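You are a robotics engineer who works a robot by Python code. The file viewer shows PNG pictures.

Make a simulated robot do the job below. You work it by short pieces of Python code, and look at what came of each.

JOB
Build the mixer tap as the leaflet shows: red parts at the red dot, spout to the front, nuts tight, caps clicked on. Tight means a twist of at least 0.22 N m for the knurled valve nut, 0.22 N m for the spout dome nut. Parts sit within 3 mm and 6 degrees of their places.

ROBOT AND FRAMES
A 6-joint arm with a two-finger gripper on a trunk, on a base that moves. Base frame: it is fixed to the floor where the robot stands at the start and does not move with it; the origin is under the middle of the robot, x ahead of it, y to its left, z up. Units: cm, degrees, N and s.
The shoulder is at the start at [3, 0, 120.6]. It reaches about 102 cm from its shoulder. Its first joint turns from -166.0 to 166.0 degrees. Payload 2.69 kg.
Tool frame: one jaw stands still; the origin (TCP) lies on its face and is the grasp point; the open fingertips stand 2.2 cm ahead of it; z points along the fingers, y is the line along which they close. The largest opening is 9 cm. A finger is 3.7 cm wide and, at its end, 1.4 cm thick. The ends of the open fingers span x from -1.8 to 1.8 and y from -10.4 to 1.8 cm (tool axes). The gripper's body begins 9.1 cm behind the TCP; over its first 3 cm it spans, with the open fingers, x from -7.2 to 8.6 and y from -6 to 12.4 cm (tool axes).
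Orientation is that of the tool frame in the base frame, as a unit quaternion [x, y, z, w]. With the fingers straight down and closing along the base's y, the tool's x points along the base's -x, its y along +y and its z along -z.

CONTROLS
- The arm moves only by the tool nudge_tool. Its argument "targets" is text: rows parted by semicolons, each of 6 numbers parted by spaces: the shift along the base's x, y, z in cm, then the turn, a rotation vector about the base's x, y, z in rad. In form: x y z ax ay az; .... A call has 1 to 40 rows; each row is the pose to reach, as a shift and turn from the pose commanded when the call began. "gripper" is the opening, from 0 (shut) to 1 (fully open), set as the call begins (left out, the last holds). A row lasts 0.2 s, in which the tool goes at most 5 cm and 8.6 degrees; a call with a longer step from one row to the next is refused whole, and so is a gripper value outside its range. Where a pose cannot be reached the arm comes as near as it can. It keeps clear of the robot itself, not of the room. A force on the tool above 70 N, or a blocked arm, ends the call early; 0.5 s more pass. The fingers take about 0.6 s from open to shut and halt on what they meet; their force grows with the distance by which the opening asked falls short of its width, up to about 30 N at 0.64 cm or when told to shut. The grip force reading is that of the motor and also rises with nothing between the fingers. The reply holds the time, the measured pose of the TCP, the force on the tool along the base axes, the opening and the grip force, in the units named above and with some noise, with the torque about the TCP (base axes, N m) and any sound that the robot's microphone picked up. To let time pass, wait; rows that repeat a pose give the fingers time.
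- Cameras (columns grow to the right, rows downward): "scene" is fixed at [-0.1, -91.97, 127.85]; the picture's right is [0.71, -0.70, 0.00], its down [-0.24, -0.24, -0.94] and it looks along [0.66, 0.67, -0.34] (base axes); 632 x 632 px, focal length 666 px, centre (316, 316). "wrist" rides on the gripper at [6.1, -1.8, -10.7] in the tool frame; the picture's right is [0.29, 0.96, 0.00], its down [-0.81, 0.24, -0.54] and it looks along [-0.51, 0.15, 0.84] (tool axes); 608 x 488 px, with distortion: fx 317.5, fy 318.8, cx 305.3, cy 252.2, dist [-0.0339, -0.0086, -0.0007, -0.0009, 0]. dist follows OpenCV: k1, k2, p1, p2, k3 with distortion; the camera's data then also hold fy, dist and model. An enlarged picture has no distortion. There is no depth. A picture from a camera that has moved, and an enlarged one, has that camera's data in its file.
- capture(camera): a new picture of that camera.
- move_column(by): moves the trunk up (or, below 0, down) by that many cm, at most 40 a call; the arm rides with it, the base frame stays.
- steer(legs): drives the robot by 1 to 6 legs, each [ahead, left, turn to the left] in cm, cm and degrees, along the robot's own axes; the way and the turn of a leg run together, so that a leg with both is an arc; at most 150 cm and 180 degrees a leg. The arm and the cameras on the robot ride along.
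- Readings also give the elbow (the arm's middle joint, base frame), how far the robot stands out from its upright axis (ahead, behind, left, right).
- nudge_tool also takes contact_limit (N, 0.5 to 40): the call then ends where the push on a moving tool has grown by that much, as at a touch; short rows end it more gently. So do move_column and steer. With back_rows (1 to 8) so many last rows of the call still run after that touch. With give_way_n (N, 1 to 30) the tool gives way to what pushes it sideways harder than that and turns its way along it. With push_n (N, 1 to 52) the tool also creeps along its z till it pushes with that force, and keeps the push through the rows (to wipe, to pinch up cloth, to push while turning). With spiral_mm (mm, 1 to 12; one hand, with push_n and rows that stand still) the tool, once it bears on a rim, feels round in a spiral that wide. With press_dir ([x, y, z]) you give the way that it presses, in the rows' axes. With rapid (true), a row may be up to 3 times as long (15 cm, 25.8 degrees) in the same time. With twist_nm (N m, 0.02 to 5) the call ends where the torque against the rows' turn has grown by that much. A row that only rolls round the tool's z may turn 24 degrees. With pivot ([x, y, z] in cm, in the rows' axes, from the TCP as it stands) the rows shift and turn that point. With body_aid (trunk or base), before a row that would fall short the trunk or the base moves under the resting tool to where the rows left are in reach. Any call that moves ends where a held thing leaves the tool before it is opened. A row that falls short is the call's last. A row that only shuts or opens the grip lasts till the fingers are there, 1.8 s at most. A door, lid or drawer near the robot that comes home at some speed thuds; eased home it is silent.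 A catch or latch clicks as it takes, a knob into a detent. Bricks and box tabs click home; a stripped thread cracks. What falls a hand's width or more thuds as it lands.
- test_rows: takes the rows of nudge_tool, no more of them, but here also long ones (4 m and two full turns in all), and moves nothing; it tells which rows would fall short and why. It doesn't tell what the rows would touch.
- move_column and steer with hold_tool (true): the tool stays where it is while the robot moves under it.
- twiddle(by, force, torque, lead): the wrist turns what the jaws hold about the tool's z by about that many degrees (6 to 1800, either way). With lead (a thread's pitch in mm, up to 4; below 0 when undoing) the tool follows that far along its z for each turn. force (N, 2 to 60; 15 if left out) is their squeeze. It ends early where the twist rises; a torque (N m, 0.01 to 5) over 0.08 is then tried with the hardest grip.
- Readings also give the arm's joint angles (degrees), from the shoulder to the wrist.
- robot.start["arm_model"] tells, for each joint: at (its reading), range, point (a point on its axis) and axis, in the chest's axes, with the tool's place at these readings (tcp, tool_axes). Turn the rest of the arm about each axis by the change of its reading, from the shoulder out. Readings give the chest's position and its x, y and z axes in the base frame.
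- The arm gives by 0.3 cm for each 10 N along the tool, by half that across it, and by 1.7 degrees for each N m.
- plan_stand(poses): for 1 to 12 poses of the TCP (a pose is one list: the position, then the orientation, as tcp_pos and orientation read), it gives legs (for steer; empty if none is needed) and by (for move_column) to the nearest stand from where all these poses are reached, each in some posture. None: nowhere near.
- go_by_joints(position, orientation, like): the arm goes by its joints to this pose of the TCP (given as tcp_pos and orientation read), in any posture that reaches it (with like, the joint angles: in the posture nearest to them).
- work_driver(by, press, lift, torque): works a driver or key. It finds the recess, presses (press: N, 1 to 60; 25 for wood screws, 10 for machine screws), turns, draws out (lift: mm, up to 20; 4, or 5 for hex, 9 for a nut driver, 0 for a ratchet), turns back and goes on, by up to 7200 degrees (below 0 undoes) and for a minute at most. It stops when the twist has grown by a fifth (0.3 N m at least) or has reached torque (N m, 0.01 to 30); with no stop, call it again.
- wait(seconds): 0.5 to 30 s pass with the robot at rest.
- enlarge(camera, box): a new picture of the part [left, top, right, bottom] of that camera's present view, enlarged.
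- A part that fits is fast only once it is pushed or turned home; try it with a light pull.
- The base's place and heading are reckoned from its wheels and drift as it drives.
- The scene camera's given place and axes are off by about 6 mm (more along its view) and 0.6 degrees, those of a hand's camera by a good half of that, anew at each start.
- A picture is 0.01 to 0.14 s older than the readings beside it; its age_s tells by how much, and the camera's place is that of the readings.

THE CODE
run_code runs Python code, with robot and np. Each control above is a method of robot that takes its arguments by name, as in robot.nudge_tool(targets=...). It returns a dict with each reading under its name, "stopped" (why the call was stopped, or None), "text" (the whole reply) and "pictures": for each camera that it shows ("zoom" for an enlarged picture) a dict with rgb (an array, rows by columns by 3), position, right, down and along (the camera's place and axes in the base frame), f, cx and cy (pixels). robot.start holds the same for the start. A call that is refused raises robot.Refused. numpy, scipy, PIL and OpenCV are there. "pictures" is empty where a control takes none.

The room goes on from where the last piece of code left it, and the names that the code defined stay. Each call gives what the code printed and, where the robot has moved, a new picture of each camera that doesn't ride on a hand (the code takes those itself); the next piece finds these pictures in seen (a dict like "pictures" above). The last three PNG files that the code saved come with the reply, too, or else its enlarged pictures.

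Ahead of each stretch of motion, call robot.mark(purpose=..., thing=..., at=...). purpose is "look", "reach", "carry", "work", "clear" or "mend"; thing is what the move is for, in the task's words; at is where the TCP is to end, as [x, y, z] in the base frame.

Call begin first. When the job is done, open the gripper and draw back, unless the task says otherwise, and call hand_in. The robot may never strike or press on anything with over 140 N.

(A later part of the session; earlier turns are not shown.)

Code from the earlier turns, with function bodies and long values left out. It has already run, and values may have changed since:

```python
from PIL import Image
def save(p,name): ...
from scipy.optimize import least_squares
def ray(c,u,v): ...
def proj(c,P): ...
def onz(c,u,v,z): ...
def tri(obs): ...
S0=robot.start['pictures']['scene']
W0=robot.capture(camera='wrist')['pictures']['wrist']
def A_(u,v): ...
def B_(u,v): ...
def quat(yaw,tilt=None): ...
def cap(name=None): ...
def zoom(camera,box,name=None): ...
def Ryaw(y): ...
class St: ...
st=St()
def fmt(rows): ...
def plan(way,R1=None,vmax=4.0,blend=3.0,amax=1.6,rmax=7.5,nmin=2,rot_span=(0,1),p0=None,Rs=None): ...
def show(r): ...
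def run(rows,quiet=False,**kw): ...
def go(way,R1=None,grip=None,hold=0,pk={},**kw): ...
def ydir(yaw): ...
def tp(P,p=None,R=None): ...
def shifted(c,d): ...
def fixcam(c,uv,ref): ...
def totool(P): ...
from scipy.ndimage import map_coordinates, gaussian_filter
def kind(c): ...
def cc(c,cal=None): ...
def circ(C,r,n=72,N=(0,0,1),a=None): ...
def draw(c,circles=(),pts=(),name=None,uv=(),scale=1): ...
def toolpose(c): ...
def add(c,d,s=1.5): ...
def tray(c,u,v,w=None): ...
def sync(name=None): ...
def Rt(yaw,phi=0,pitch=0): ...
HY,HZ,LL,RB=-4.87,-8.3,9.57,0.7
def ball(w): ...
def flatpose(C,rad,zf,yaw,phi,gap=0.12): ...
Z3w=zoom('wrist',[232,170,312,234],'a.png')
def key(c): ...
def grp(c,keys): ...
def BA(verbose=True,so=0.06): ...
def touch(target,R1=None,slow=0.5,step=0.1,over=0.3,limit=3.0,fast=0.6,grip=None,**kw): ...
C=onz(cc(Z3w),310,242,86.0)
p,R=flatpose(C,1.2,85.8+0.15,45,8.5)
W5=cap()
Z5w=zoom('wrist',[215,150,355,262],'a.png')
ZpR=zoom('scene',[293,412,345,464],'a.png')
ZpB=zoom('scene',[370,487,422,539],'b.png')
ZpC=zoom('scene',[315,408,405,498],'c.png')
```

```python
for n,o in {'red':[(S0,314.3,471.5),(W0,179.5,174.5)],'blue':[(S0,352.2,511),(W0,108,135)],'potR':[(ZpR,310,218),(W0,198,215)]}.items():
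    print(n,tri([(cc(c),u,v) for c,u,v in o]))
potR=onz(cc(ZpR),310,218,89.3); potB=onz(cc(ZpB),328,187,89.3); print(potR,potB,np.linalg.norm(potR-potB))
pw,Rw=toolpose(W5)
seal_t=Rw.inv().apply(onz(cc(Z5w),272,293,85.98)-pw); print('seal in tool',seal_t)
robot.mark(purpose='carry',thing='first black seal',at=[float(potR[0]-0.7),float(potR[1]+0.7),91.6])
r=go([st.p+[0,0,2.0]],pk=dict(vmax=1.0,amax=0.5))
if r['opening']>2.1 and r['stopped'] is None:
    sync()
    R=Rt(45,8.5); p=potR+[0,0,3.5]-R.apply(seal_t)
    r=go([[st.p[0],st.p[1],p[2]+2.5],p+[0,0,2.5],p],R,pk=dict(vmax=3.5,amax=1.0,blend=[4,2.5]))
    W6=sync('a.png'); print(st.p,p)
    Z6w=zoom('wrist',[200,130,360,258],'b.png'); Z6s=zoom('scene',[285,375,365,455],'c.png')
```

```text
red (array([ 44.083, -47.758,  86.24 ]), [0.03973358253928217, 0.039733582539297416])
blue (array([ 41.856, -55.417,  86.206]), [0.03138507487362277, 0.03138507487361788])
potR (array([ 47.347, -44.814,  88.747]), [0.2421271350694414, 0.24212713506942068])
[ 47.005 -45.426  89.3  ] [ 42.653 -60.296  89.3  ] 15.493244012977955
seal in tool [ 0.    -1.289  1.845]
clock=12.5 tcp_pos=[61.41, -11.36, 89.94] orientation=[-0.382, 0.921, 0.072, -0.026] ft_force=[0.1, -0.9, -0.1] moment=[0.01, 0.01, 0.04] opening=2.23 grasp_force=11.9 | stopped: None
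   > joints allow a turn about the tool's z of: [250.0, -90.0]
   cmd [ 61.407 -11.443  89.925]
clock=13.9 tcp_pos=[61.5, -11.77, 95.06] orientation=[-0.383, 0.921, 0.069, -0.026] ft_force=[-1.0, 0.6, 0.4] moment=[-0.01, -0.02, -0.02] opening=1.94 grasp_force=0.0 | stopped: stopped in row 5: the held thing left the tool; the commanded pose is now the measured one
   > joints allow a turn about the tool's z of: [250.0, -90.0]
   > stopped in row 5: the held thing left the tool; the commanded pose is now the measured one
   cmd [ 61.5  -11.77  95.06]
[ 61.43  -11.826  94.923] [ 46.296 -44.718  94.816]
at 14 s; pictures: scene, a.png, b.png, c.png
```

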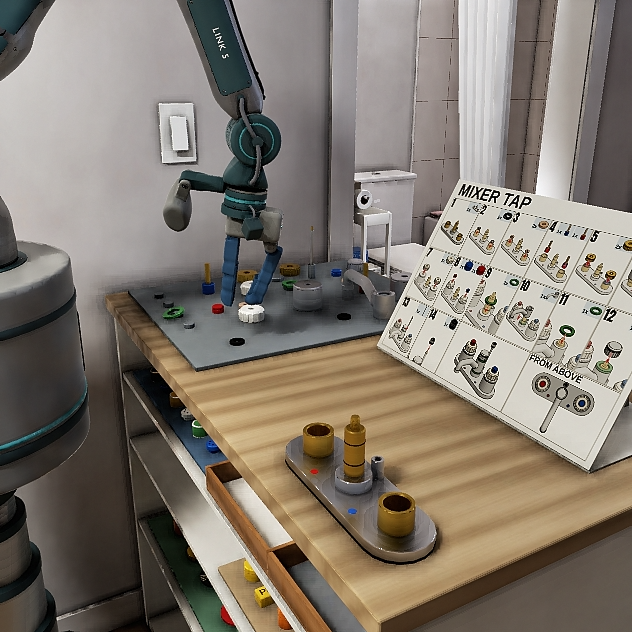

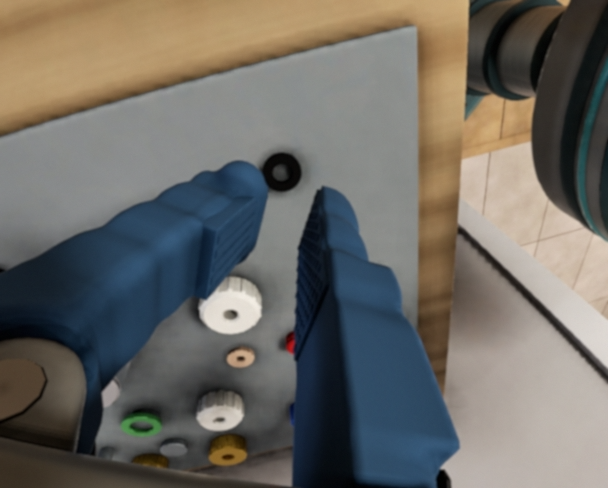

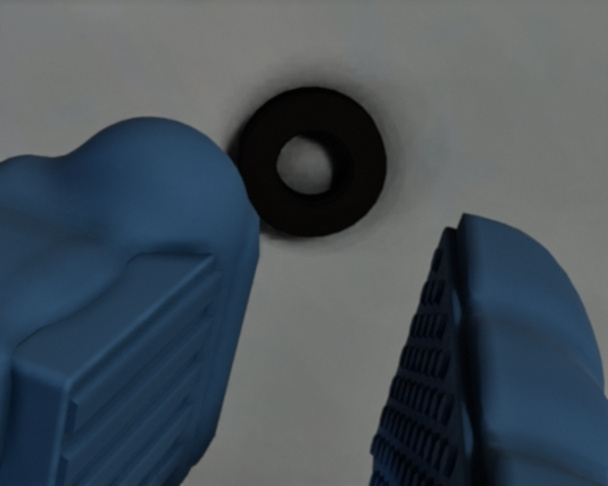

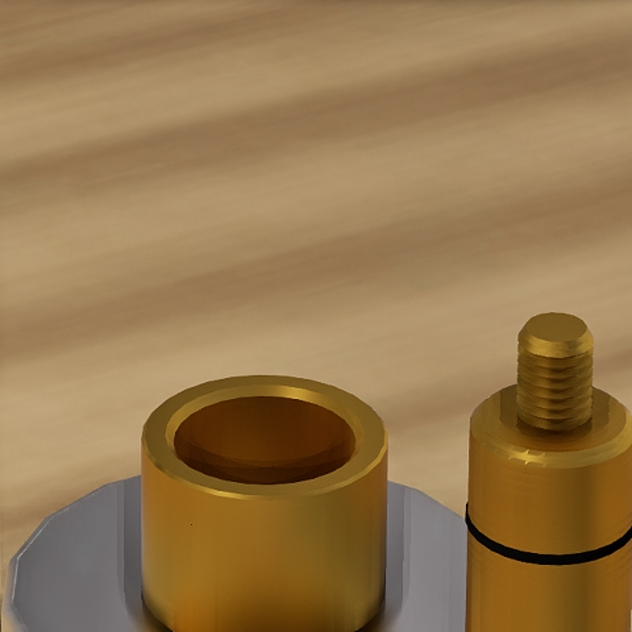

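```python
C=onz(cc(Z6w),311,162,86.0); print(C)
p,R=flatpose(C,1.22,85.8+1.3,45,13)
robot.mark(purpose='mend',thing='first black seal',at=[float(p[0]),float(p[1]),float(p[2]-1.1)])
r=go([p+[0,0,1.5],p],R,grip=2.7,pk=dict(vmax=2.0,amax=1.0,rot_span=(0,0.8)))
W7=sync(); print(st.p,p,np.degrees((st.R*R.inv()).as_rotvec()))
def gain(p,name,g=2.0,gam=0.6):
    im=np.asarray(p['rgb']).astype(float)/255; Image.fromarray((np.clip(im*g,0,1)**gam*255).astype(np.uint8)).save(name)
Z7w=zoom('wrist',[215,150,355,262]); gain(Z7w,'a.png',1.5); Z7s=zoom('scene',[212,305,267,360],'b.png')
print(proj(cc(Z7w),C))
```

```text
[ 61.849 -11.633  86.   ]
clock=15.3 tcp_pos=[61.01, -11.0, 89.31] orientation=[-0.381, 0.917, 0.106, -0.042] ft_force=[-0.3, -0.3, 1.1] moment=[-0.01, 0.0, 0.0] opening=2.66 grasp_force=0.1 | stopped: None
   > joints allow a turn about the tool's z of: [250.0, -90.0]
   cmd [ 61.202 -10.986  89.244]
[ 61.114 -10.975  89.379] [ 61.202 -10.986  89.244] [ 0.098 -0.031  0.095]
[240.307 235.398]
at 15 s; pictures: scene, a.png, b.png
```

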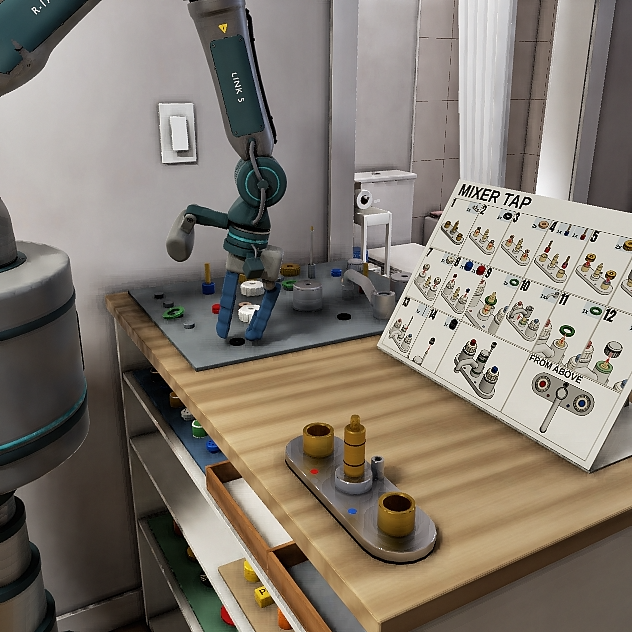

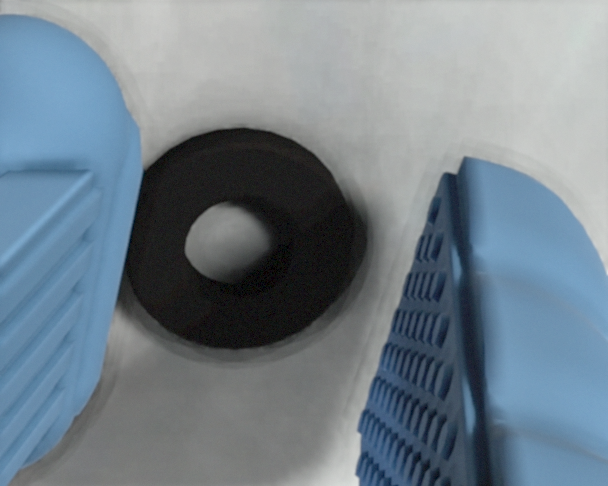

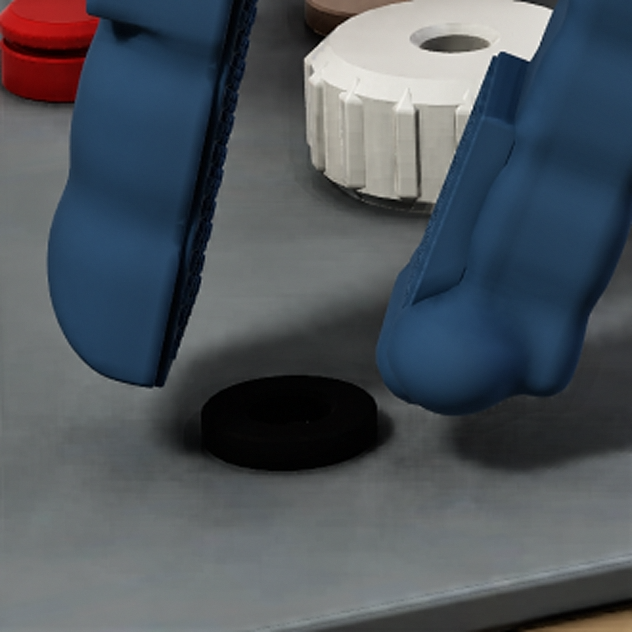

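```python
C=onz(cc(Z7w),240,238,86.0)
p,R=flatpose(C,1.22,85.8+0.3,45,13,gap=0.1); print(p)
r=touch(p,R,limit=3)
W8=sync(); print(st.p,st.p+st.R.apply([0,0,2.2]))
Z8s=zoom('scene',[215,315,265,365],'a.png')
r=run([[0,0,-0.1,0,0,0],[0,0,-0.2,0,0,0],[0,0,-0.3,0,0,0],[0,0,-0.3,0,0,0],[0,0,-0.3,0,0,0]],gripper=1.95/9)
W9=cap(); print(toolpose(W9)[0])
Z9w=zoom('wrist',[215,150,355,262]); gain(Z9w,'b.png',1.5); Z9s=zoom('scene',[215,315,265,365]); gain(Z9s,'c.png',1.5)
```

```text
[ 61.235 -10.976  88.244]
clock=17.6 tcp_pos=[61.22, -10.95, 88.24] orientation=[-0.38, 0.918, 0.104, -0.042] ft_force=[0.9, 0.0, 1.7] moment=[-0.09, 0.0, 0.0] opening=2.66 grasp_force=0.0 | stopped: stopped in row 9: the force on the tool changed by as much as was asked; the commanded pose now lies on the row's line, as far along as the tool got
   > joints allow a turn about the tool's z of: [250.0, -90.0]
   > stopped in row 9: the force on the tool changed by as much as was asked; the commanded pose now lies on the row's line, as far along as the tool got
   cmd [ 61.22 -10.95  88.24]
[ 61.354 -11.083  88.253] [ 61.001 -10.734  86.11 ]
clock=18.7 tcp_pos=[61.2, -10.92, 88.22] orientation=[-0.38, 0.918, 0.104, -0.042] ft_force=[-2.6, 0.2, 9.9] moment=[-0.01, -0.03, -0.01] opening=2.0 grasp_force=1.0 | stopped: None
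   > mean force: [-1.21, 0.69, 9.28]
   > joints allow a turn about the tool's z of: [250.0, -90.0]
   cmd [ 61.354 -11.083  87.953]
[ 61.341 -11.059  88.235]
at 19 s; pictures: scene, a.png, b.png, c.png
```

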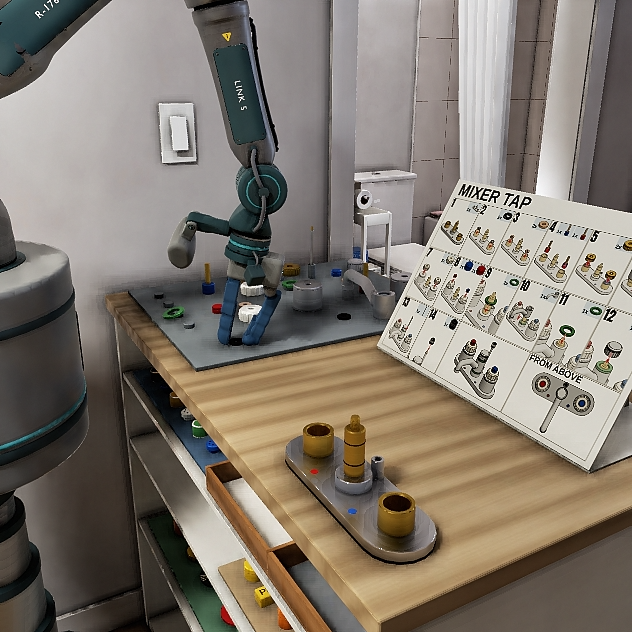

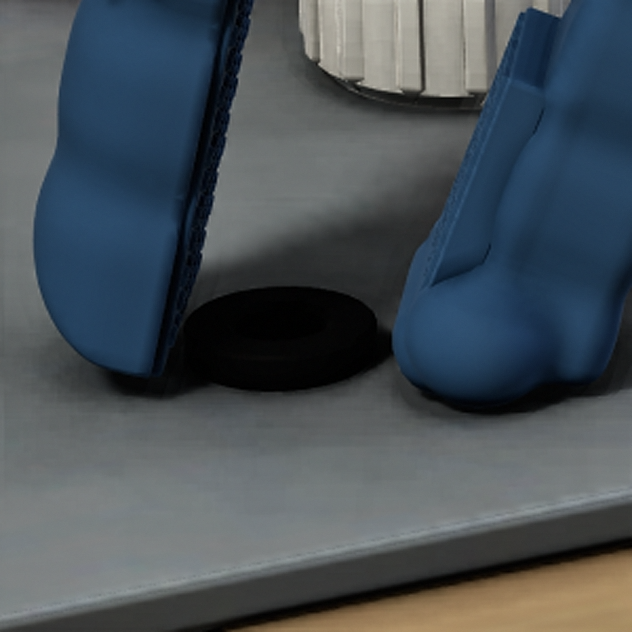

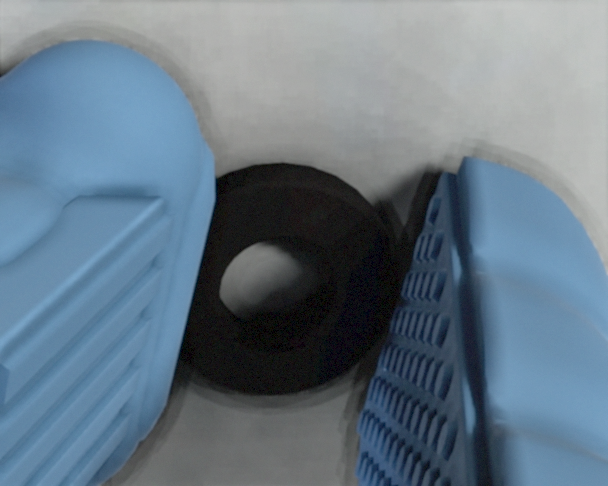

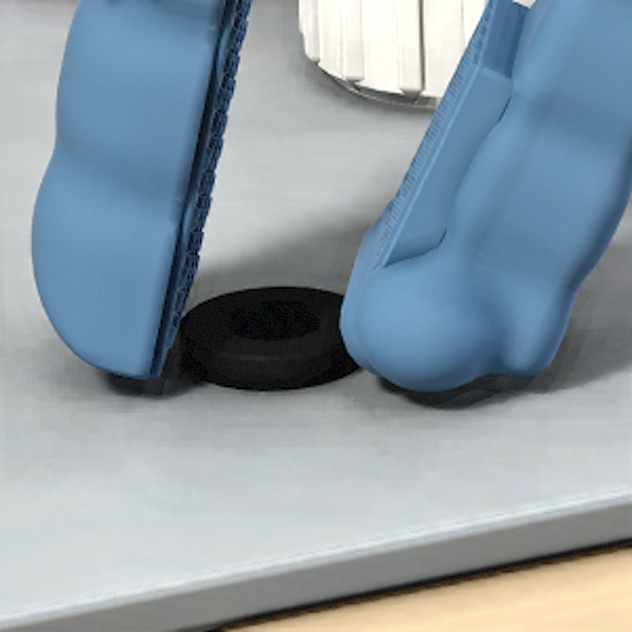

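```python
ZM=85.72
def intool(c,u,v,z):
    p,R=toolpose(c); return R.inv().apply(onz(cc(c),u,v,z)-p)
C=onz(cc(Z9w),277,278,ZM+0.2); print(C,intool(Z9w,277,278,ZM+0.2),intool(Z5w,275,293,ZM+0.2))
p,R=flatpose(C,1.22,ZM+0.5,45,10,gap=0.09); print(p,st.p)
d=p-st.p; rv=(R*st.R.inv()).as_rotvec()
r=run([[0,0,0.35,0,0,0],np.r_[d*[.5,.5,1],rv*.5],np.r_[d,rv]],gripper=2.47/9)
W10=sync(); print(st.p,np.degrees((st.R*R.inv()).as_rotvec()))
Z10w=zoom('wrist',[215,150,355,262]); gain(Z10w,'a.png',1.5); Z10s=zoom('scene',[215,315,265,365]); gain(Z10s,'b.png',1.5)
print(proj(cc(Z10w),C))
```

```text
[ 61.842 -11.643  85.92 ] [ 0.059 -1.27   2.082] [-0.025 -1.257  1.911]
[ 61.149 -10.949  88.387] [ 61.354 -11.083  87.953]
clock=19.7 tcp_pos=[61.01, -10.7, 88.4] orientation=[-0.377, 0.922, 0.081, -0.032] ft_force=[-0.1, 0.9, -0.6] moment=[0.0, -0.01, 0.07] opening=2.51 grasp_force=0.1 | stopped: None
   > joints allow a turn about the tool's z of: [250.0, -90.0]
   cmd [ 61.149 -10.949  88.387]
[ 60.846 -10.808  88.343] [-0.079 -0.057 -0.504]
[233.062 279.699]
at 20 s; pictures: scene, a.png, b.png
```

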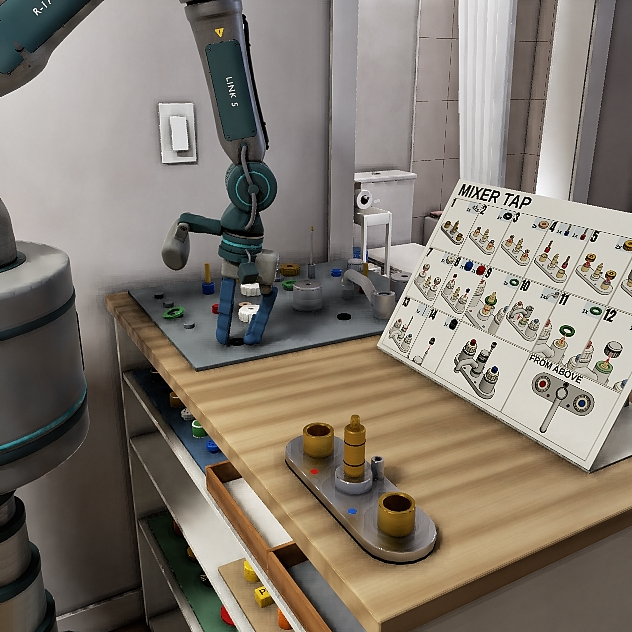

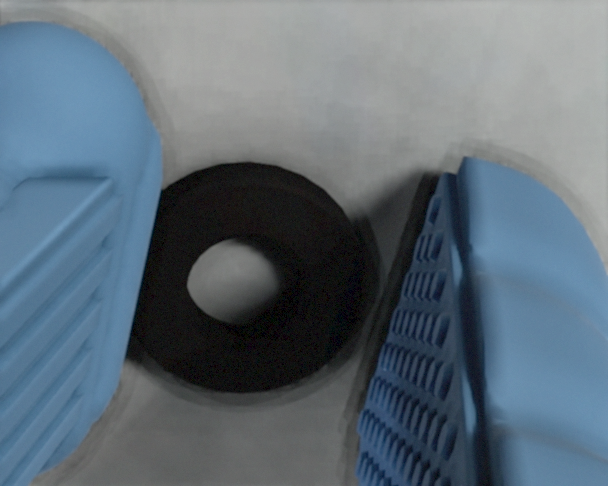

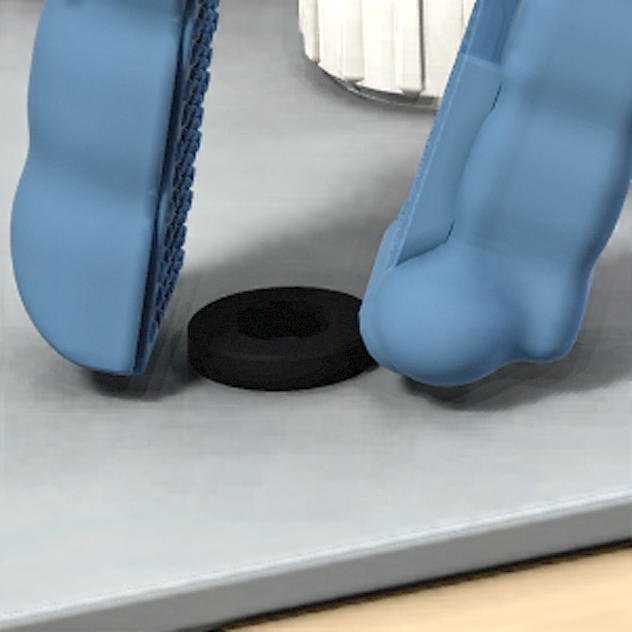

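```python
C=onz(cc(Z10w),246,278,ZM+0.2); print(C,intool(Z10w,246,278,ZM+0.2))
def pose_for(C,t,R): return np.array(C)-R.apply(t)
R=Rt(45,10)
# tool pose with the seal at y=-1.375 and the fixed tip 0.15 over the mat
p=pose_for(C,[0,-1.375,1.93],R); print(p,st.p,(p+R.apply([0,0,2.2]))[2]-ZM)
d=p-st.p; rv=(R*st.R.inv()).as_rotvec()
r=run([np.r_[d[:2],0,rv],np.r_[d[:2],-0.1,rv],np.r_[d[:2],-0.25,rv],np.r_[d[:2],-0.4,rv],np.r_[d[:2],-0.5,rv],np.r_[d[:2],-0.5,rv]])
W11=cap(); print(toolpose(W11)[0])
Z11w=zoom('wrist',[215,150,355,262]); gain(Z11w,'a.png',1.5); Z11s=zoom('scene',[215,315,265,365]); gain(Z11s,'b.png',1.5)
```

```text
[ 61.723 -11.586  85.92 ] [-0.081 -1.569  2.185]
[ 61.002 -10.865  88.059] [ 60.846 -10.808  88.343] 0.17286815097872932
clock=21.1 tcp_pos=[61.24, -10.93, 87.93] orientation=[-0.381, 0.92, 0.08, -0.033] ft_force=[-2.7, -1.7, 3.1] moment=[-0.14, 0.03, -0.06] opening=2.47 grasp_force=0.0 | stopped: None
   > joints allow a turn about the tool's z of: [250.0, -90.0]
   cmd [ 61.002 -10.865  87.843]
[ 61.173 -10.988  87.936]
at 21 s; pictures: scene, a.png, b.png
```

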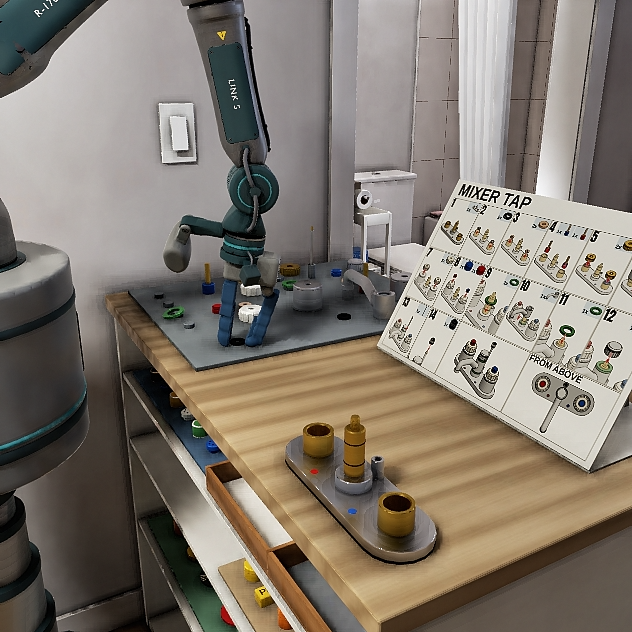

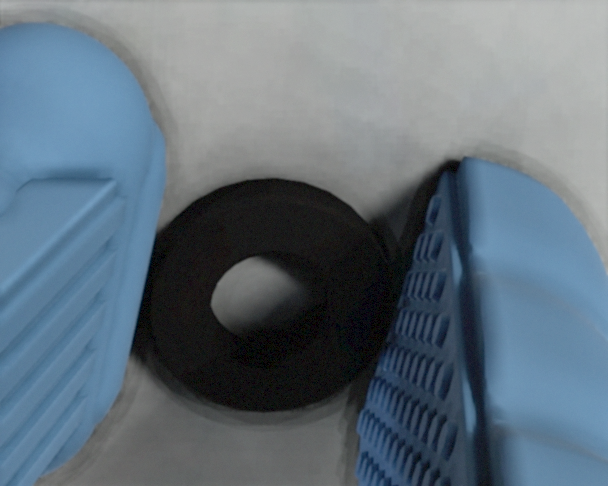

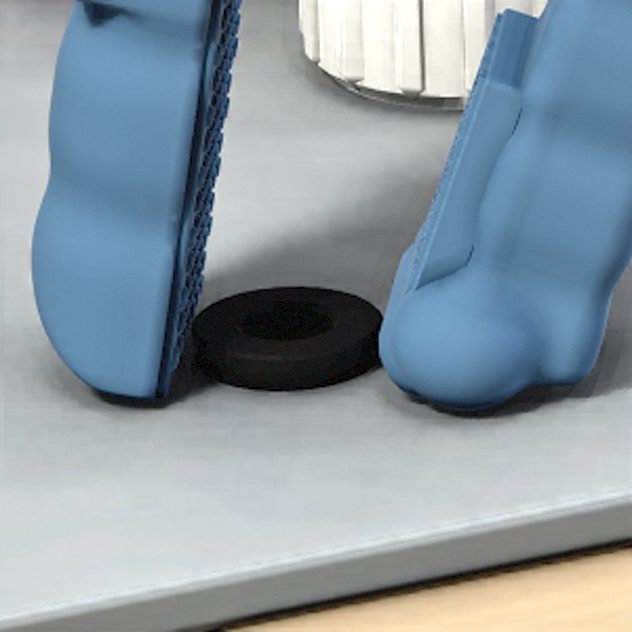

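```python
r=run([[0,0,-0.1,0,0,0],[0,0,-0.17,0,0,0]])
r=run([[0,0,0,0,0,0]]*3,gripper=2.0/9)
W12=cap(); print(toolpose(W12)[0])
Z12w=zoom('wrist',[215,150,355,262]); gain(Z12w,'a.png',1.5); Z12s=zoom('scene',[215,315,265,365]); gain(Z12s,'b.png',1.5)
```

```text
clock=21.7 tcp_pos=[61.28, -10.91, 87.91] orientation=[-0.38, 0.921, 0.078, -0.031] ft_force=[-2.8, -3.1, 7.5] moment=[-0.21, -0.08, -0.1] opening=2.47 grasp_force=0.1 | stopped: None
   > joints allow a turn about the tool's z of: [250.0, -90.0]
   cmd [ 61.002 -10.865  87.673]
clock=22.7 tcp_pos=[61.17, -10.84, 87.98] orientation=[-0.384, 0.919, 0.081, -0.035] ft_force=[-0.2, -1.8, 6.6] moment=[0.03, 0.02, 0.01] opening=2.26 grasp_force=11.6 | stopped: None
   > mean force: [-1.2, -2.81, 6.58]
   > joints allow a turn about the tool's z of: [250.0, -90.0]
   cmd [ 61.002 -10.865  87.673]
[ 61.262 -10.995  88.014]
at 23 s; pictures: scene, a.png, b.png
```

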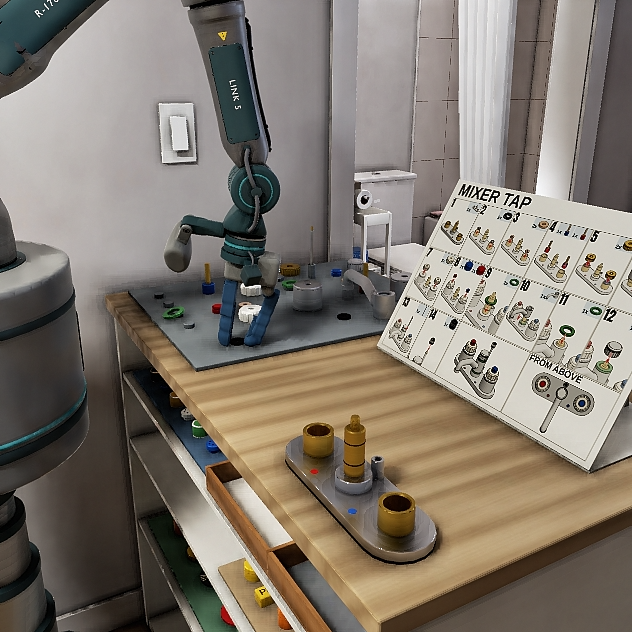

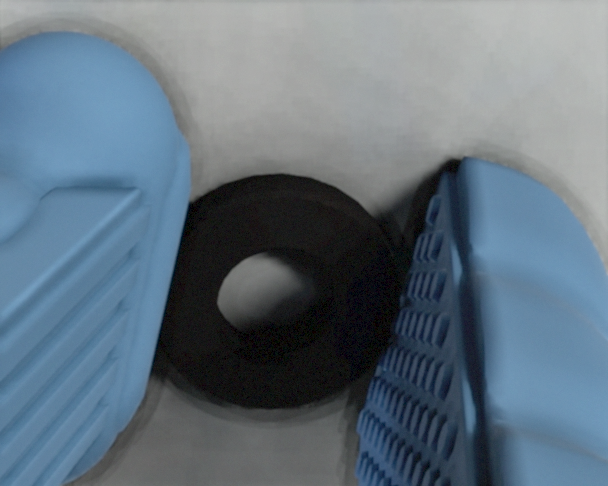

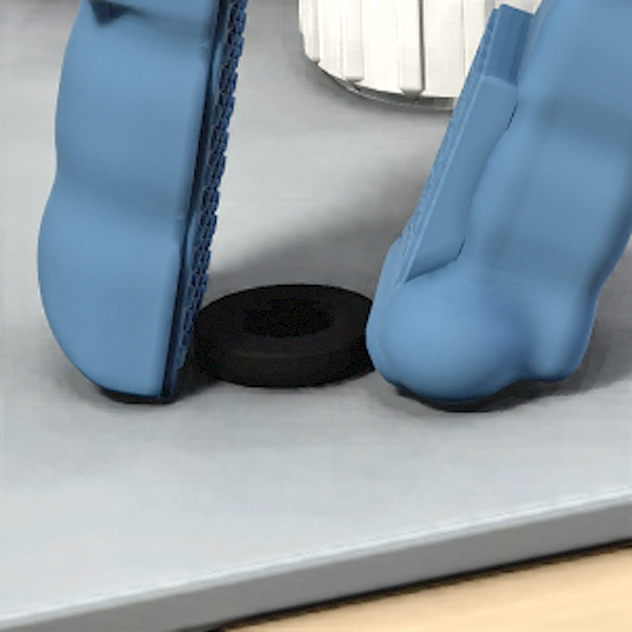

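```python
r=run([[0,0,z,0,0,0] for z in (0.2,0.5,0.9,1.2,1.3)])
ims=[]
for i in range(3):
    if i: r=robot.wait(seconds=1.0); print(r['clock'],r['opening'],r['grasp_force'])
    z=zoom('scene',[218,315,258,355]); im=np.asarray(z['rgb']).astype(float)/255
    ims.append((np.clip(im*2,0,1)**0.6*255).astype(np.uint8))
    if i==2: Z13w=zoom('wrist',[215,150,355,262]); gain(Z13w,'b.png',1.5)
Image.fromarray(np.hstack([im[120:520,100:600] for im in ims])).save('a.png')
```

```text
clock=24.0 tcp_pos=[61.18, -10.72, 89.05] orientation=[-0.383, 0.92, 0.081, -0.034] ft_force=[-0.3, 1.0, 1.0] moment=[0.01, -0.02, 0.0] opening=2.26 grasp_force=11.0 | stopped: None
   > joints allow a turn about the tool's z of: [250.0, -90.0]
   cmd [ 61.002 -10.865  88.973]
25.0 2.26 11.3
26.0 2.26 11.7
at 26 s; pictures: scene, b.png, a.png
```

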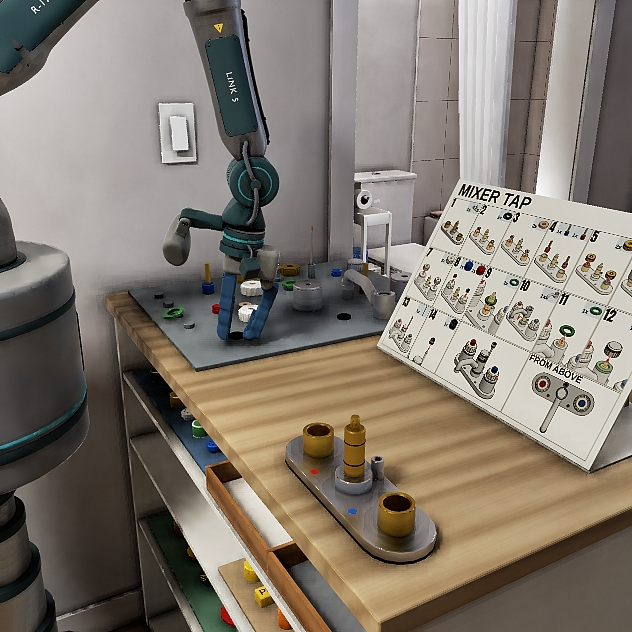

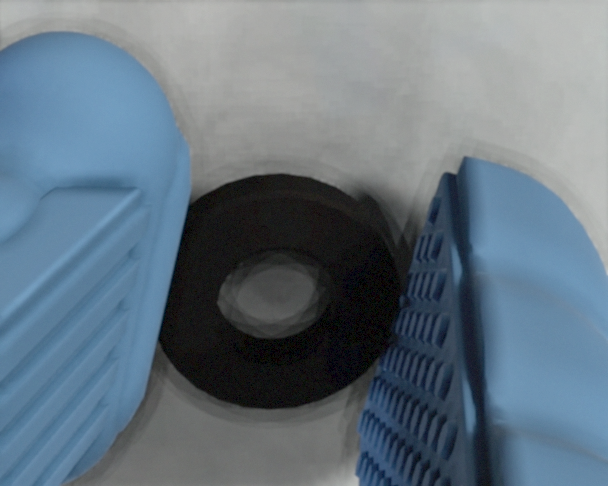

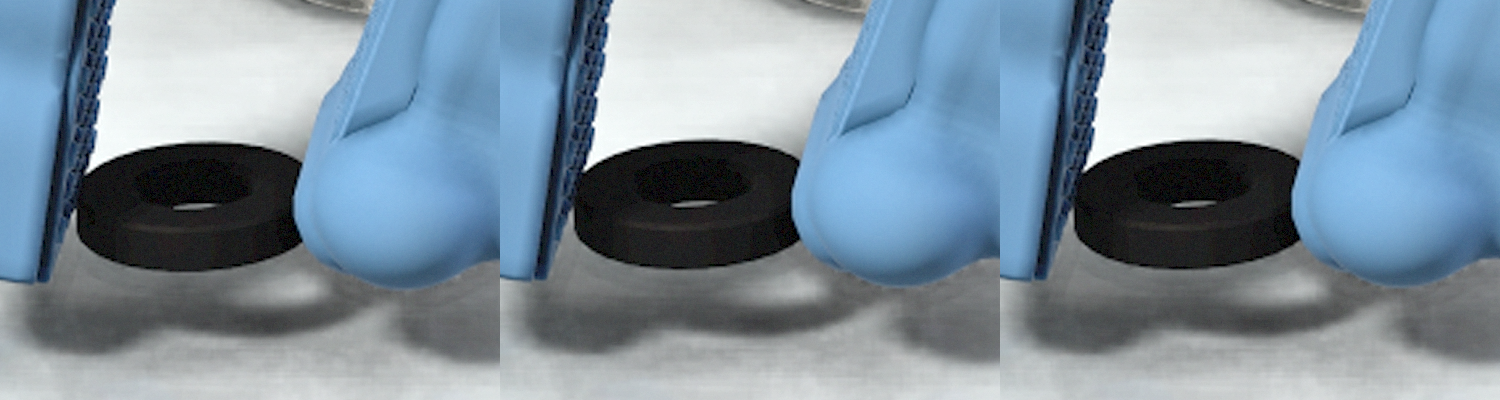

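```python
sync()
seal_t=np.array([-0.02,-1.25,1.95])
potR=onz(cc(ZpR),310,218,88.8); potB=onz(cc(ZpB),328,187,88.8); print(potR,potB,np.linalg.norm(potR-potB))
R=Rt(45,10); p=pose_for(potR+[0,0,2.8],seal_t,R)
robot.mark(purpose='carry',thing='first black seal',at=[float(p[0]),float(p[1]),float(p[2]-2.5)])
mid=p+(st.p-p)*0.25; mid[2]=p[2]
r=go([mid,p],R,pk=dict(vmax=2.2,amax=0.3,blend=6))
W14=sync('a.png'); print(st.p,p)
Z14w=zoom('wrist',[195,130,355,258],'b.png'); Z14s=zoom('scene',[285,385,355,455],'c.png')
```

```text
[ 47.626 -44.808  88.8  ] [ 43.217 -59.872  88.8  ] 15.696218653908886
clock=31.0 tcp_pos=[47.0, -43.94, 93.64] orientation=[-0.383, 0.92, 0.081, -0.034] ft_force=[-0.7, -0.1, 0.1] moment=[0.04, -0.04, 0.02] opening=2.26 grasp_force=11.1 | stopped: None
   > joints allow a turn about the tool's z of: [270.0, -60.0]
   cmd [ 46.981 -44.191  93.737]
[ 47.062 -44.157  93.601] [ 46.981 -44.191  93.737]
at 31 s; pictures: scene, a.png, b.png, c.png
```

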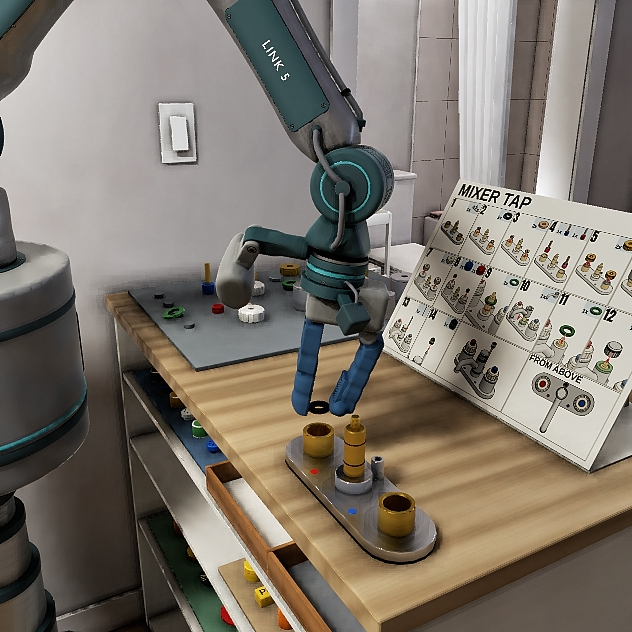

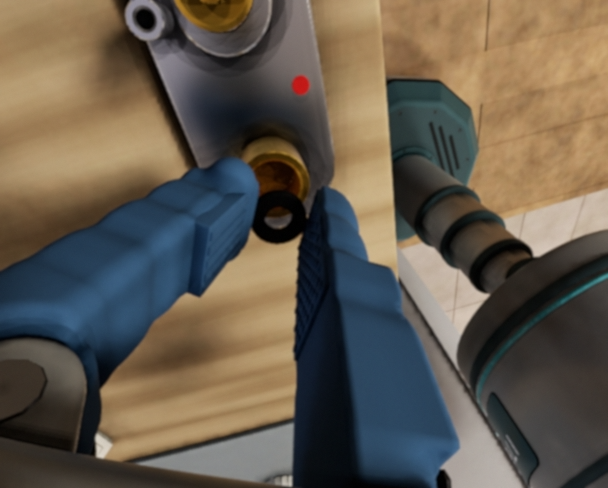

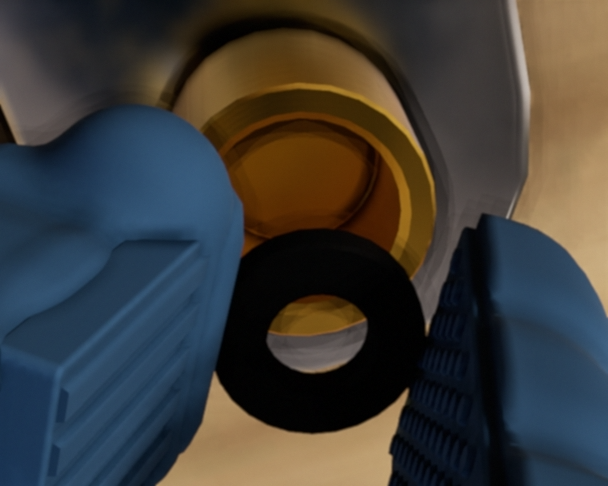

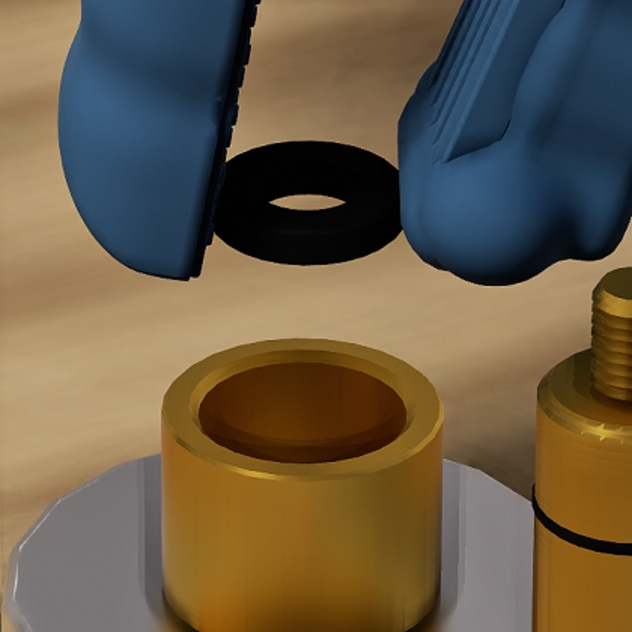

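```python
def edgepts(c,C,r,arc=None,win=6,n=90,N=(0,0,1),pol=0,thr=1.5,sig=1.2):
    """edge points near the projected circle. arc: picture directions in degrees (0 right, 90 down) as list of (from,to)"""
    k=cc(c); a=np.linspace(0,2*np.pi,n,endpoint=False)
    uv=proj(k,circ(C,r,N=N,a=a)); uv2=proj(k,circ(C,r,N=N,a=a+1e-3)); c0=proj(k,np.array(C))
    t=uv2-uv; t/=np.linalg.norm(t,axis=1)[:,None]; nn=np.stack([t[:,1],-t[:,0]],1); nn*=np.sign(((uv-c0)*nn).sum(1))[:,None]
    ang=np.degrees(np.arctan2(nn[:,1],nn[:,0]))%360
    if '_sm' not in c: c['_sm']=gaussian_filter(np.sqrt(np.asarray(c['rgb']).astype(float)*255),(sig,sig,0))
    im=c['_sm']; s=np.arange(-win,win+.01,0.25); out=[]
    for p,nv,an in zip(uv,nn,ang):
        if arc is not None and not any((an-a0)%360<=(a1-a0)%360 for a0,a1 in arc): continue
        q=p+np.outer(s,nv)
        if q.min()<2 or q[:,0].max()>im.shape[1]-2 or q[:,1].max()>im.shape[0]-2: continue
        v=np.stack([map_coordinates(im[...,ch],[q[:,1]-.5,q[:,0]-.5],order=1) for ch in range(3)],1)
        g=np.gradient(gaussian_filter(v,(2,0)),0.25,axis=0); m=np.linalg.norm(g,axis=1)
        if pol: m=m*(np.sign(g.sum(1))==pol)
        i=int(np.argmax(m))
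        if 1<i<len(s)-2 and m[i]>thr: out.append(q[i])
    return np.array(out).reshape(-1,2)
def fit(specs,C0,free=(0,1,2),N=(0,0,1),wins=(9,5,3),dr=False,verbose=True):
    """specs: (cam,dz,r,arc[,pol]) circles about one upright axis through C. returns C and the edge points"""
    C=np.array(C0,float); N=np.array(N,float); N/=np.linalg.norm(N); ddr=0.0
    for w in wins:
        E=[edgepts(s[0],C+N*s[1],s[2]+ddr,s[3],w,N=N,pol=(s[4] if len(s)>4 else 0)) for s in specs]
        RY=[]
        for s,e in zip(specs,E):
            k=cc(s[0]); RY.append((k,e))
        def res(x):
            Cx=C.copy(); Cx[list(free)]=x[:len(free)]; d=x[-1] if dr else ddr; out=[]
            for s,(k,e) in zip(specs,RY):
                if len(e)==0: continue
                uv=proj(k,circ(Cx+N*s[1],s[2]+d,240,N)); i=np.argmin(((e[:,None]-uv[None])**2).sum(2),1)
                t=uv[(i+1)%240]-uv[i-1]; t/=np.linalg.norm(t,axis=1)[:,None]; dd=e-uv[i]
                out.append(dd[:,0]*t[:,1]-dd[:,1]*t[:,0])
            return np.concatenate(out)
        s_=least_squares(res,np.r_[C[list(free)],[ddr] if dr else []],loss='cauchy',f_scale=1.0,diff_step=None)
        C[list(free)]=s_.x[:len(free)]
        if dr: ddr=s_.x[-1]
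    if verbose: print('fit',C,'dr',round(ddr,3),'n',[len(e) for e in E],'med',round(float(np.median(np.abs(s_.fun))),2))
    fit.last=(specs,C,E,N,ddr)
    return C
def overlay(fits,names='abc'):
    cams=[]
    for f in fits:
        for s in f[0]:
            if not any(s[0] is c for c in cams): cams.append(s[0])
    for c,nm in zip(cams,names):
        ci=[];uv=[]
        for specs,C,E,N,ddr in fits:
            for s,e in zip(specs,E):
                if s[0] is c: ci.append((C+N*s[1],s[2]+ddr,N)); uv+=list(e)
        draw(c,ci,uv=uv,name=nm+'.png')
Ps,e=tri([(cc(Z14s),307.5,202.5),(cc(Z14w),317.5,332)]); Pp,e2=tri([(cc(Z14s),303,407),(cc(Z14w),303,208)]); print(Ps,e,Pp,e2,Pp-Ps)
Cs=fit([(Z14s,0.2,1.2,[(215,325)]),(Z14s,-0.2,1.2,[(30,150)]),(Z14w,0.2,1.2,[(20,140)]),(Z14w,-0.2,1.2,[(230,330)])],Ps,dr=True); f1=fit.last
Cp=fit([(Z14s,0,1.72,[(190,350)]),(Z14s,0,1.41,[(10,170)]),(Z14w,0,1.72,[(230,20),(75,100)]),(Z14w,0,1.41,[(320,20)])],Pp,dr=True); f2=fit.last
print(Cp-Cs,st.R.inv().apply(Cs-st.p))
overlay([f1,f2])
```

```text
[ 47.662 -44.87   91.713] [0.02069860077984173, 0.02069860077984105] [ 47.422 -45.078  88.959] [0.04299183154149897, 0.04299183154147695] [-0.24  -0.208 -2.753]
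fit [ 47.693 -44.841  91.682] dr 0.009 n [36, 37, 33, 25] med 0.7
fit [ 47.537 -44.908  88.873] dr 0.026 n [43, 42, 43, 14] med 0.39
[-0.156 -0.067 -2.809] [ 0.044 -1.25   1.728]
at 31 s; pictures: a.png, b.png
```

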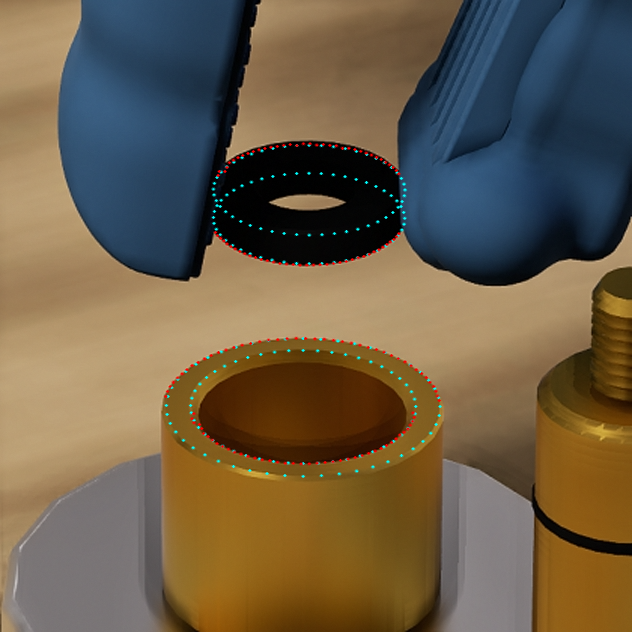

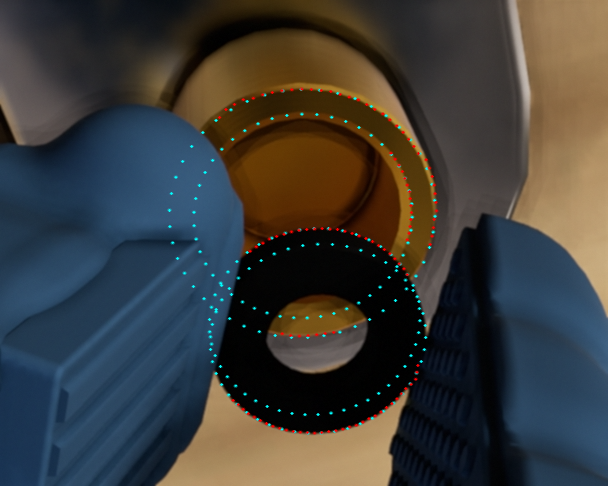

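```python
d=Cp-Cs
r=go([st.p+[d[0],d[1],-1.0],st.p+[d[0],d[1],d[2]+0.2+0.25]],pk=dict(vmax=0.8,amax=0.3,blend=0.5))
W15=sync(); print(st.p)
Z15w=zoom('wrist',[215,160,345,264]); Z15s=zoom('scene',[292,400,347,455])
Cs2=fit([(Z15s,0.2,1.2,[(215,325)]),(Z15s,-0.2,1.2,[(30,150)]),(Z15w,0.2,1.2,[(20,140)]),(Z15w,-0.2,1.2,[(230,330)])],st.p+st.R.apply([0.044,-1.25,1.728]),wins=(14,8,4,3)); f1=fit.last
Cp2=fit([(Z15s,0,1.745,[(20,160)]),(Z15s,0,1.435,[(30,150)]),(Z15w,0,1.745,[(230,330),(60,130)]),(Z15w,0,1.435,[(240,330)])],Cp,wins=(14,8,4,3)); f2=fit.last
print(Cp2-Cs2); overlay([f1,f2])
```

```text
clock=32.5 tcp_pos=[46.91, -44.14, 91.27] orientation=[-0.384, 0.919, 0.081, -0.035] ft_force=[0.2, -0.2, 0.4] moment=[-0.04, 0.05, 0.01] opening=2.26 grasp_force=11.3 | stopped: None
   > joints allow a turn about the tool's z of: [270.0, -60.0]
   cmd [ 46.906 -44.224  91.242]
[ 46.866 -44.337  91.233]
fit [ 47.465 -45.098  89.465] dr 0.0 n [36, 37, 33, 25] med 0.79
fit [ 47.382 -45.054  89.   ] dr 0.0 n [33, 36, 42, 23] med 0.6
[-0.083  0.044 -0.465]
at 33 s; pictures: scene, a.png, b.png
```

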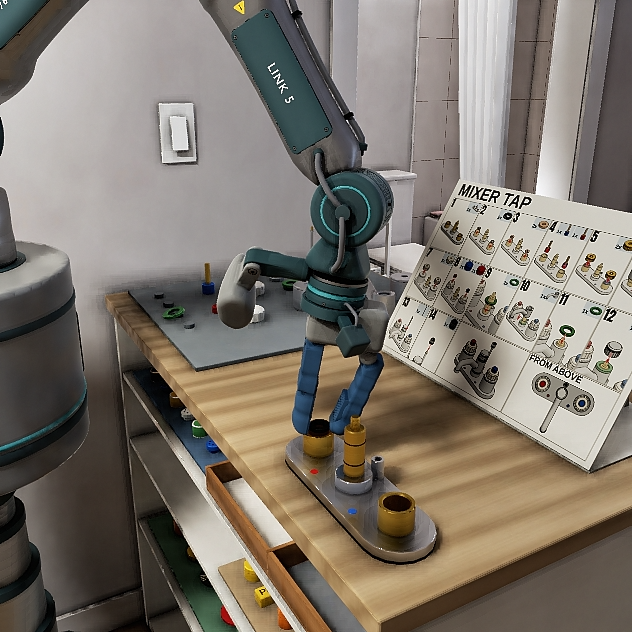

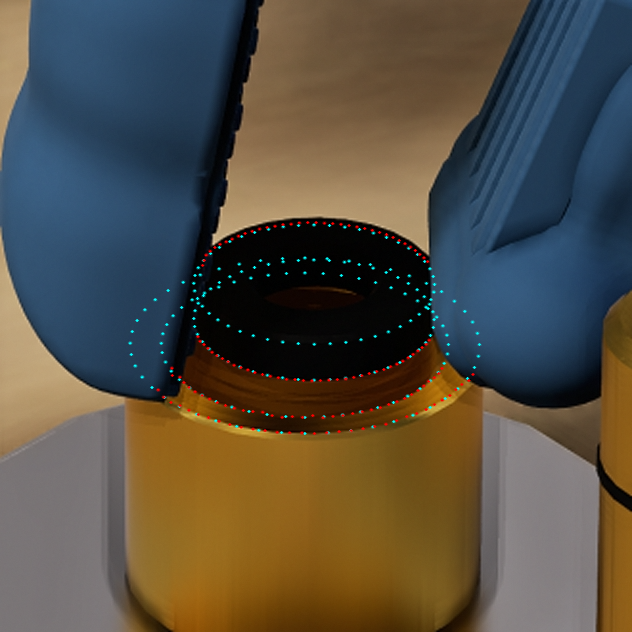

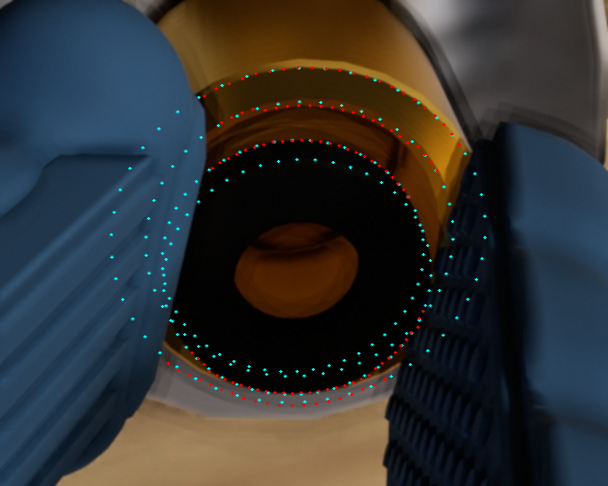

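```python
d=Cp2-Cs2
r=run([[d[0],d[1],-0.08,0,0,0],[d[0],d[1],-0.2,0,0,0],[d[0],d[1],-0.2,0,0,0]])
W16=sync(); print(st.p)
Z16w=zoom('wrist',[215,160,345,264]); Z16s=zoom('scene',[292,400,347,455])
Cs3=fit([(Z16s,0.2,1.2,[(215,325)]),(Z16s,-0.2,1.2,[(30,150)]),(Z16w,0.2,1.2,[(20,140)]),(Z16w,-0.2,1.2,[(230,330)])],Cs2+[d[0],d[1],-0.2],wins=(14,8,4,3)); f1=fit.last
Cp3=fit([(Z16s,0,1.745,[(20,160)]),(Z16s,0,1.435,[(30,150)]),(Z16w,0,1.745,[(230,330),(60,130)]),(Z16w,0,1.435,[(240,330)])],Cp2,wins=(10,6,4,3)); f2=fit.last
print(Cp3-Cs3); overlay([f1,f2])
if np.linalg.norm((Cp3-Cs3)[:2])<0.07:
    robot.mark(purpose='clear',thing='first black seal',at=[float(x) for x in st.p])
    r=run([[0,0,0,0,0,0]]*2,gripper=2.7/9)
    zoom('wrist',[215,160,345,264],'c.png')
```

```text
clock=33.2 tcp_pos=[46.89, -44.08, 91.08] orientation=[-0.383, 0.92, 0.081, -0.034] ft_force=[0.2, -0.5, 0.4] moment=[0.02, 0.02, 0.03] opening=2.26 grasp_force=11.1 | stopped: None
   > joints allow a turn about the tool's z of: [270.0, -60.0]
   cmd [ 46.782 -44.294  91.033]
[ 46.944 -44.306  91.222]
fit [ 47.32  -45.219  89.467] dr 0.0 n [36, 36, 30, 25] med 1.04
fit [ 47.478 -44.953  88.919] dr 0.0 n [32, 36, 42, 23] med 0.98
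[ 0.158  0.266 -0.548]
at 33 s; pictures: scene, a.png, b.png
```

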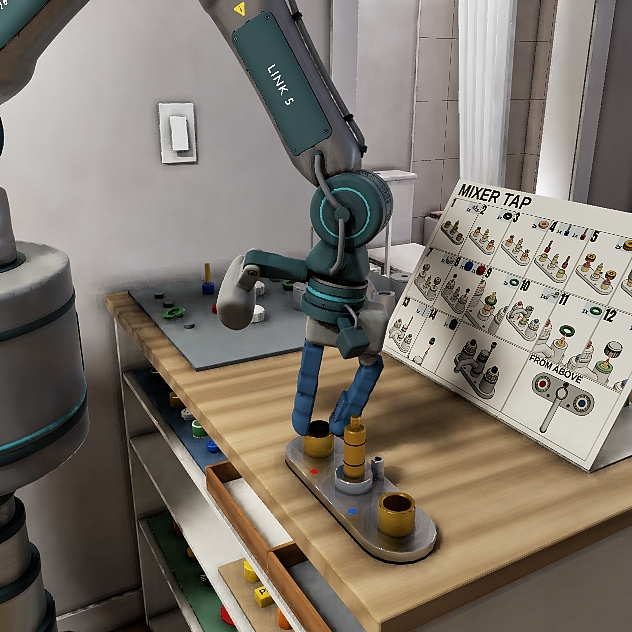

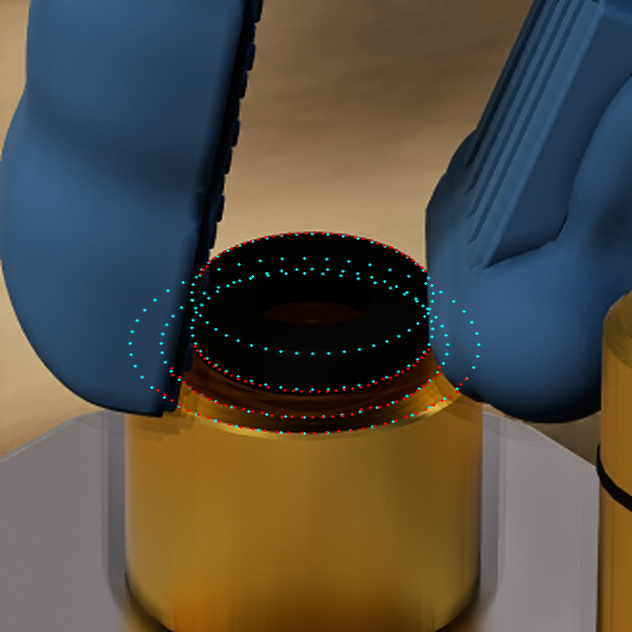

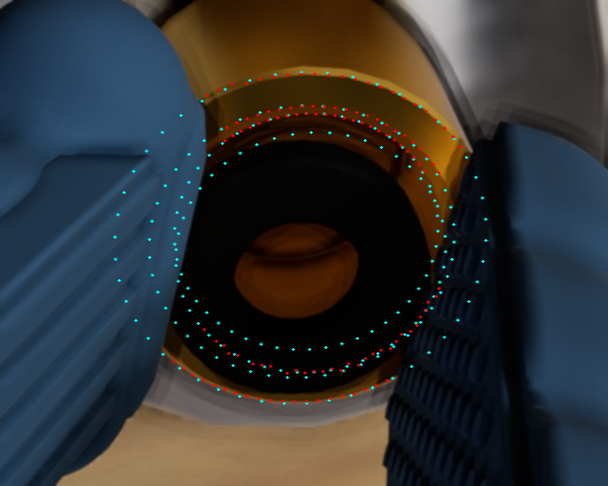

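```python
uvw=proj(cc(Z15w),Cs2)
P0,_=tri([(cc(Z16w),*uvw),(cc(Z16s),311,314)])
Cs3=fit([(Z16s,0.2,1.2,[(215,325)]),(Z16s,-0.2,1.2,[(30,150)]),(Z16w,0.2,1.2,[(20,140)]),(Z16w,-0.2,1.2,[(230,330)])],P0,wins=(5,4,3)); f1=fit.last
Cp3=fit([(Z16s,0,1.745,[(20,160)]),(Z16s,0,1.435,[(30,150)]),(Z16w,0,1.745,[(230,330),(60,130)]),(Z16w,0,1.435,[(240,330)])],Cp3,wins=(6,4,3)); f2=fit.last
print(Cp3-Cs3); overlay([f1,f2])
gain(Z16w,'c.png',1.5)
```

```text
fit [ 47.57  -44.981  89.286] dr 0.0 n [36, 26, 33, 25] med 0.75
fit [ 47.477 -44.958  88.921] dr 0.0 n [32, 36, 42, 23] med 0.9
[-0.093  0.023 -0.365]
at 33 s; pictures: a.png, b.png, c.png
```

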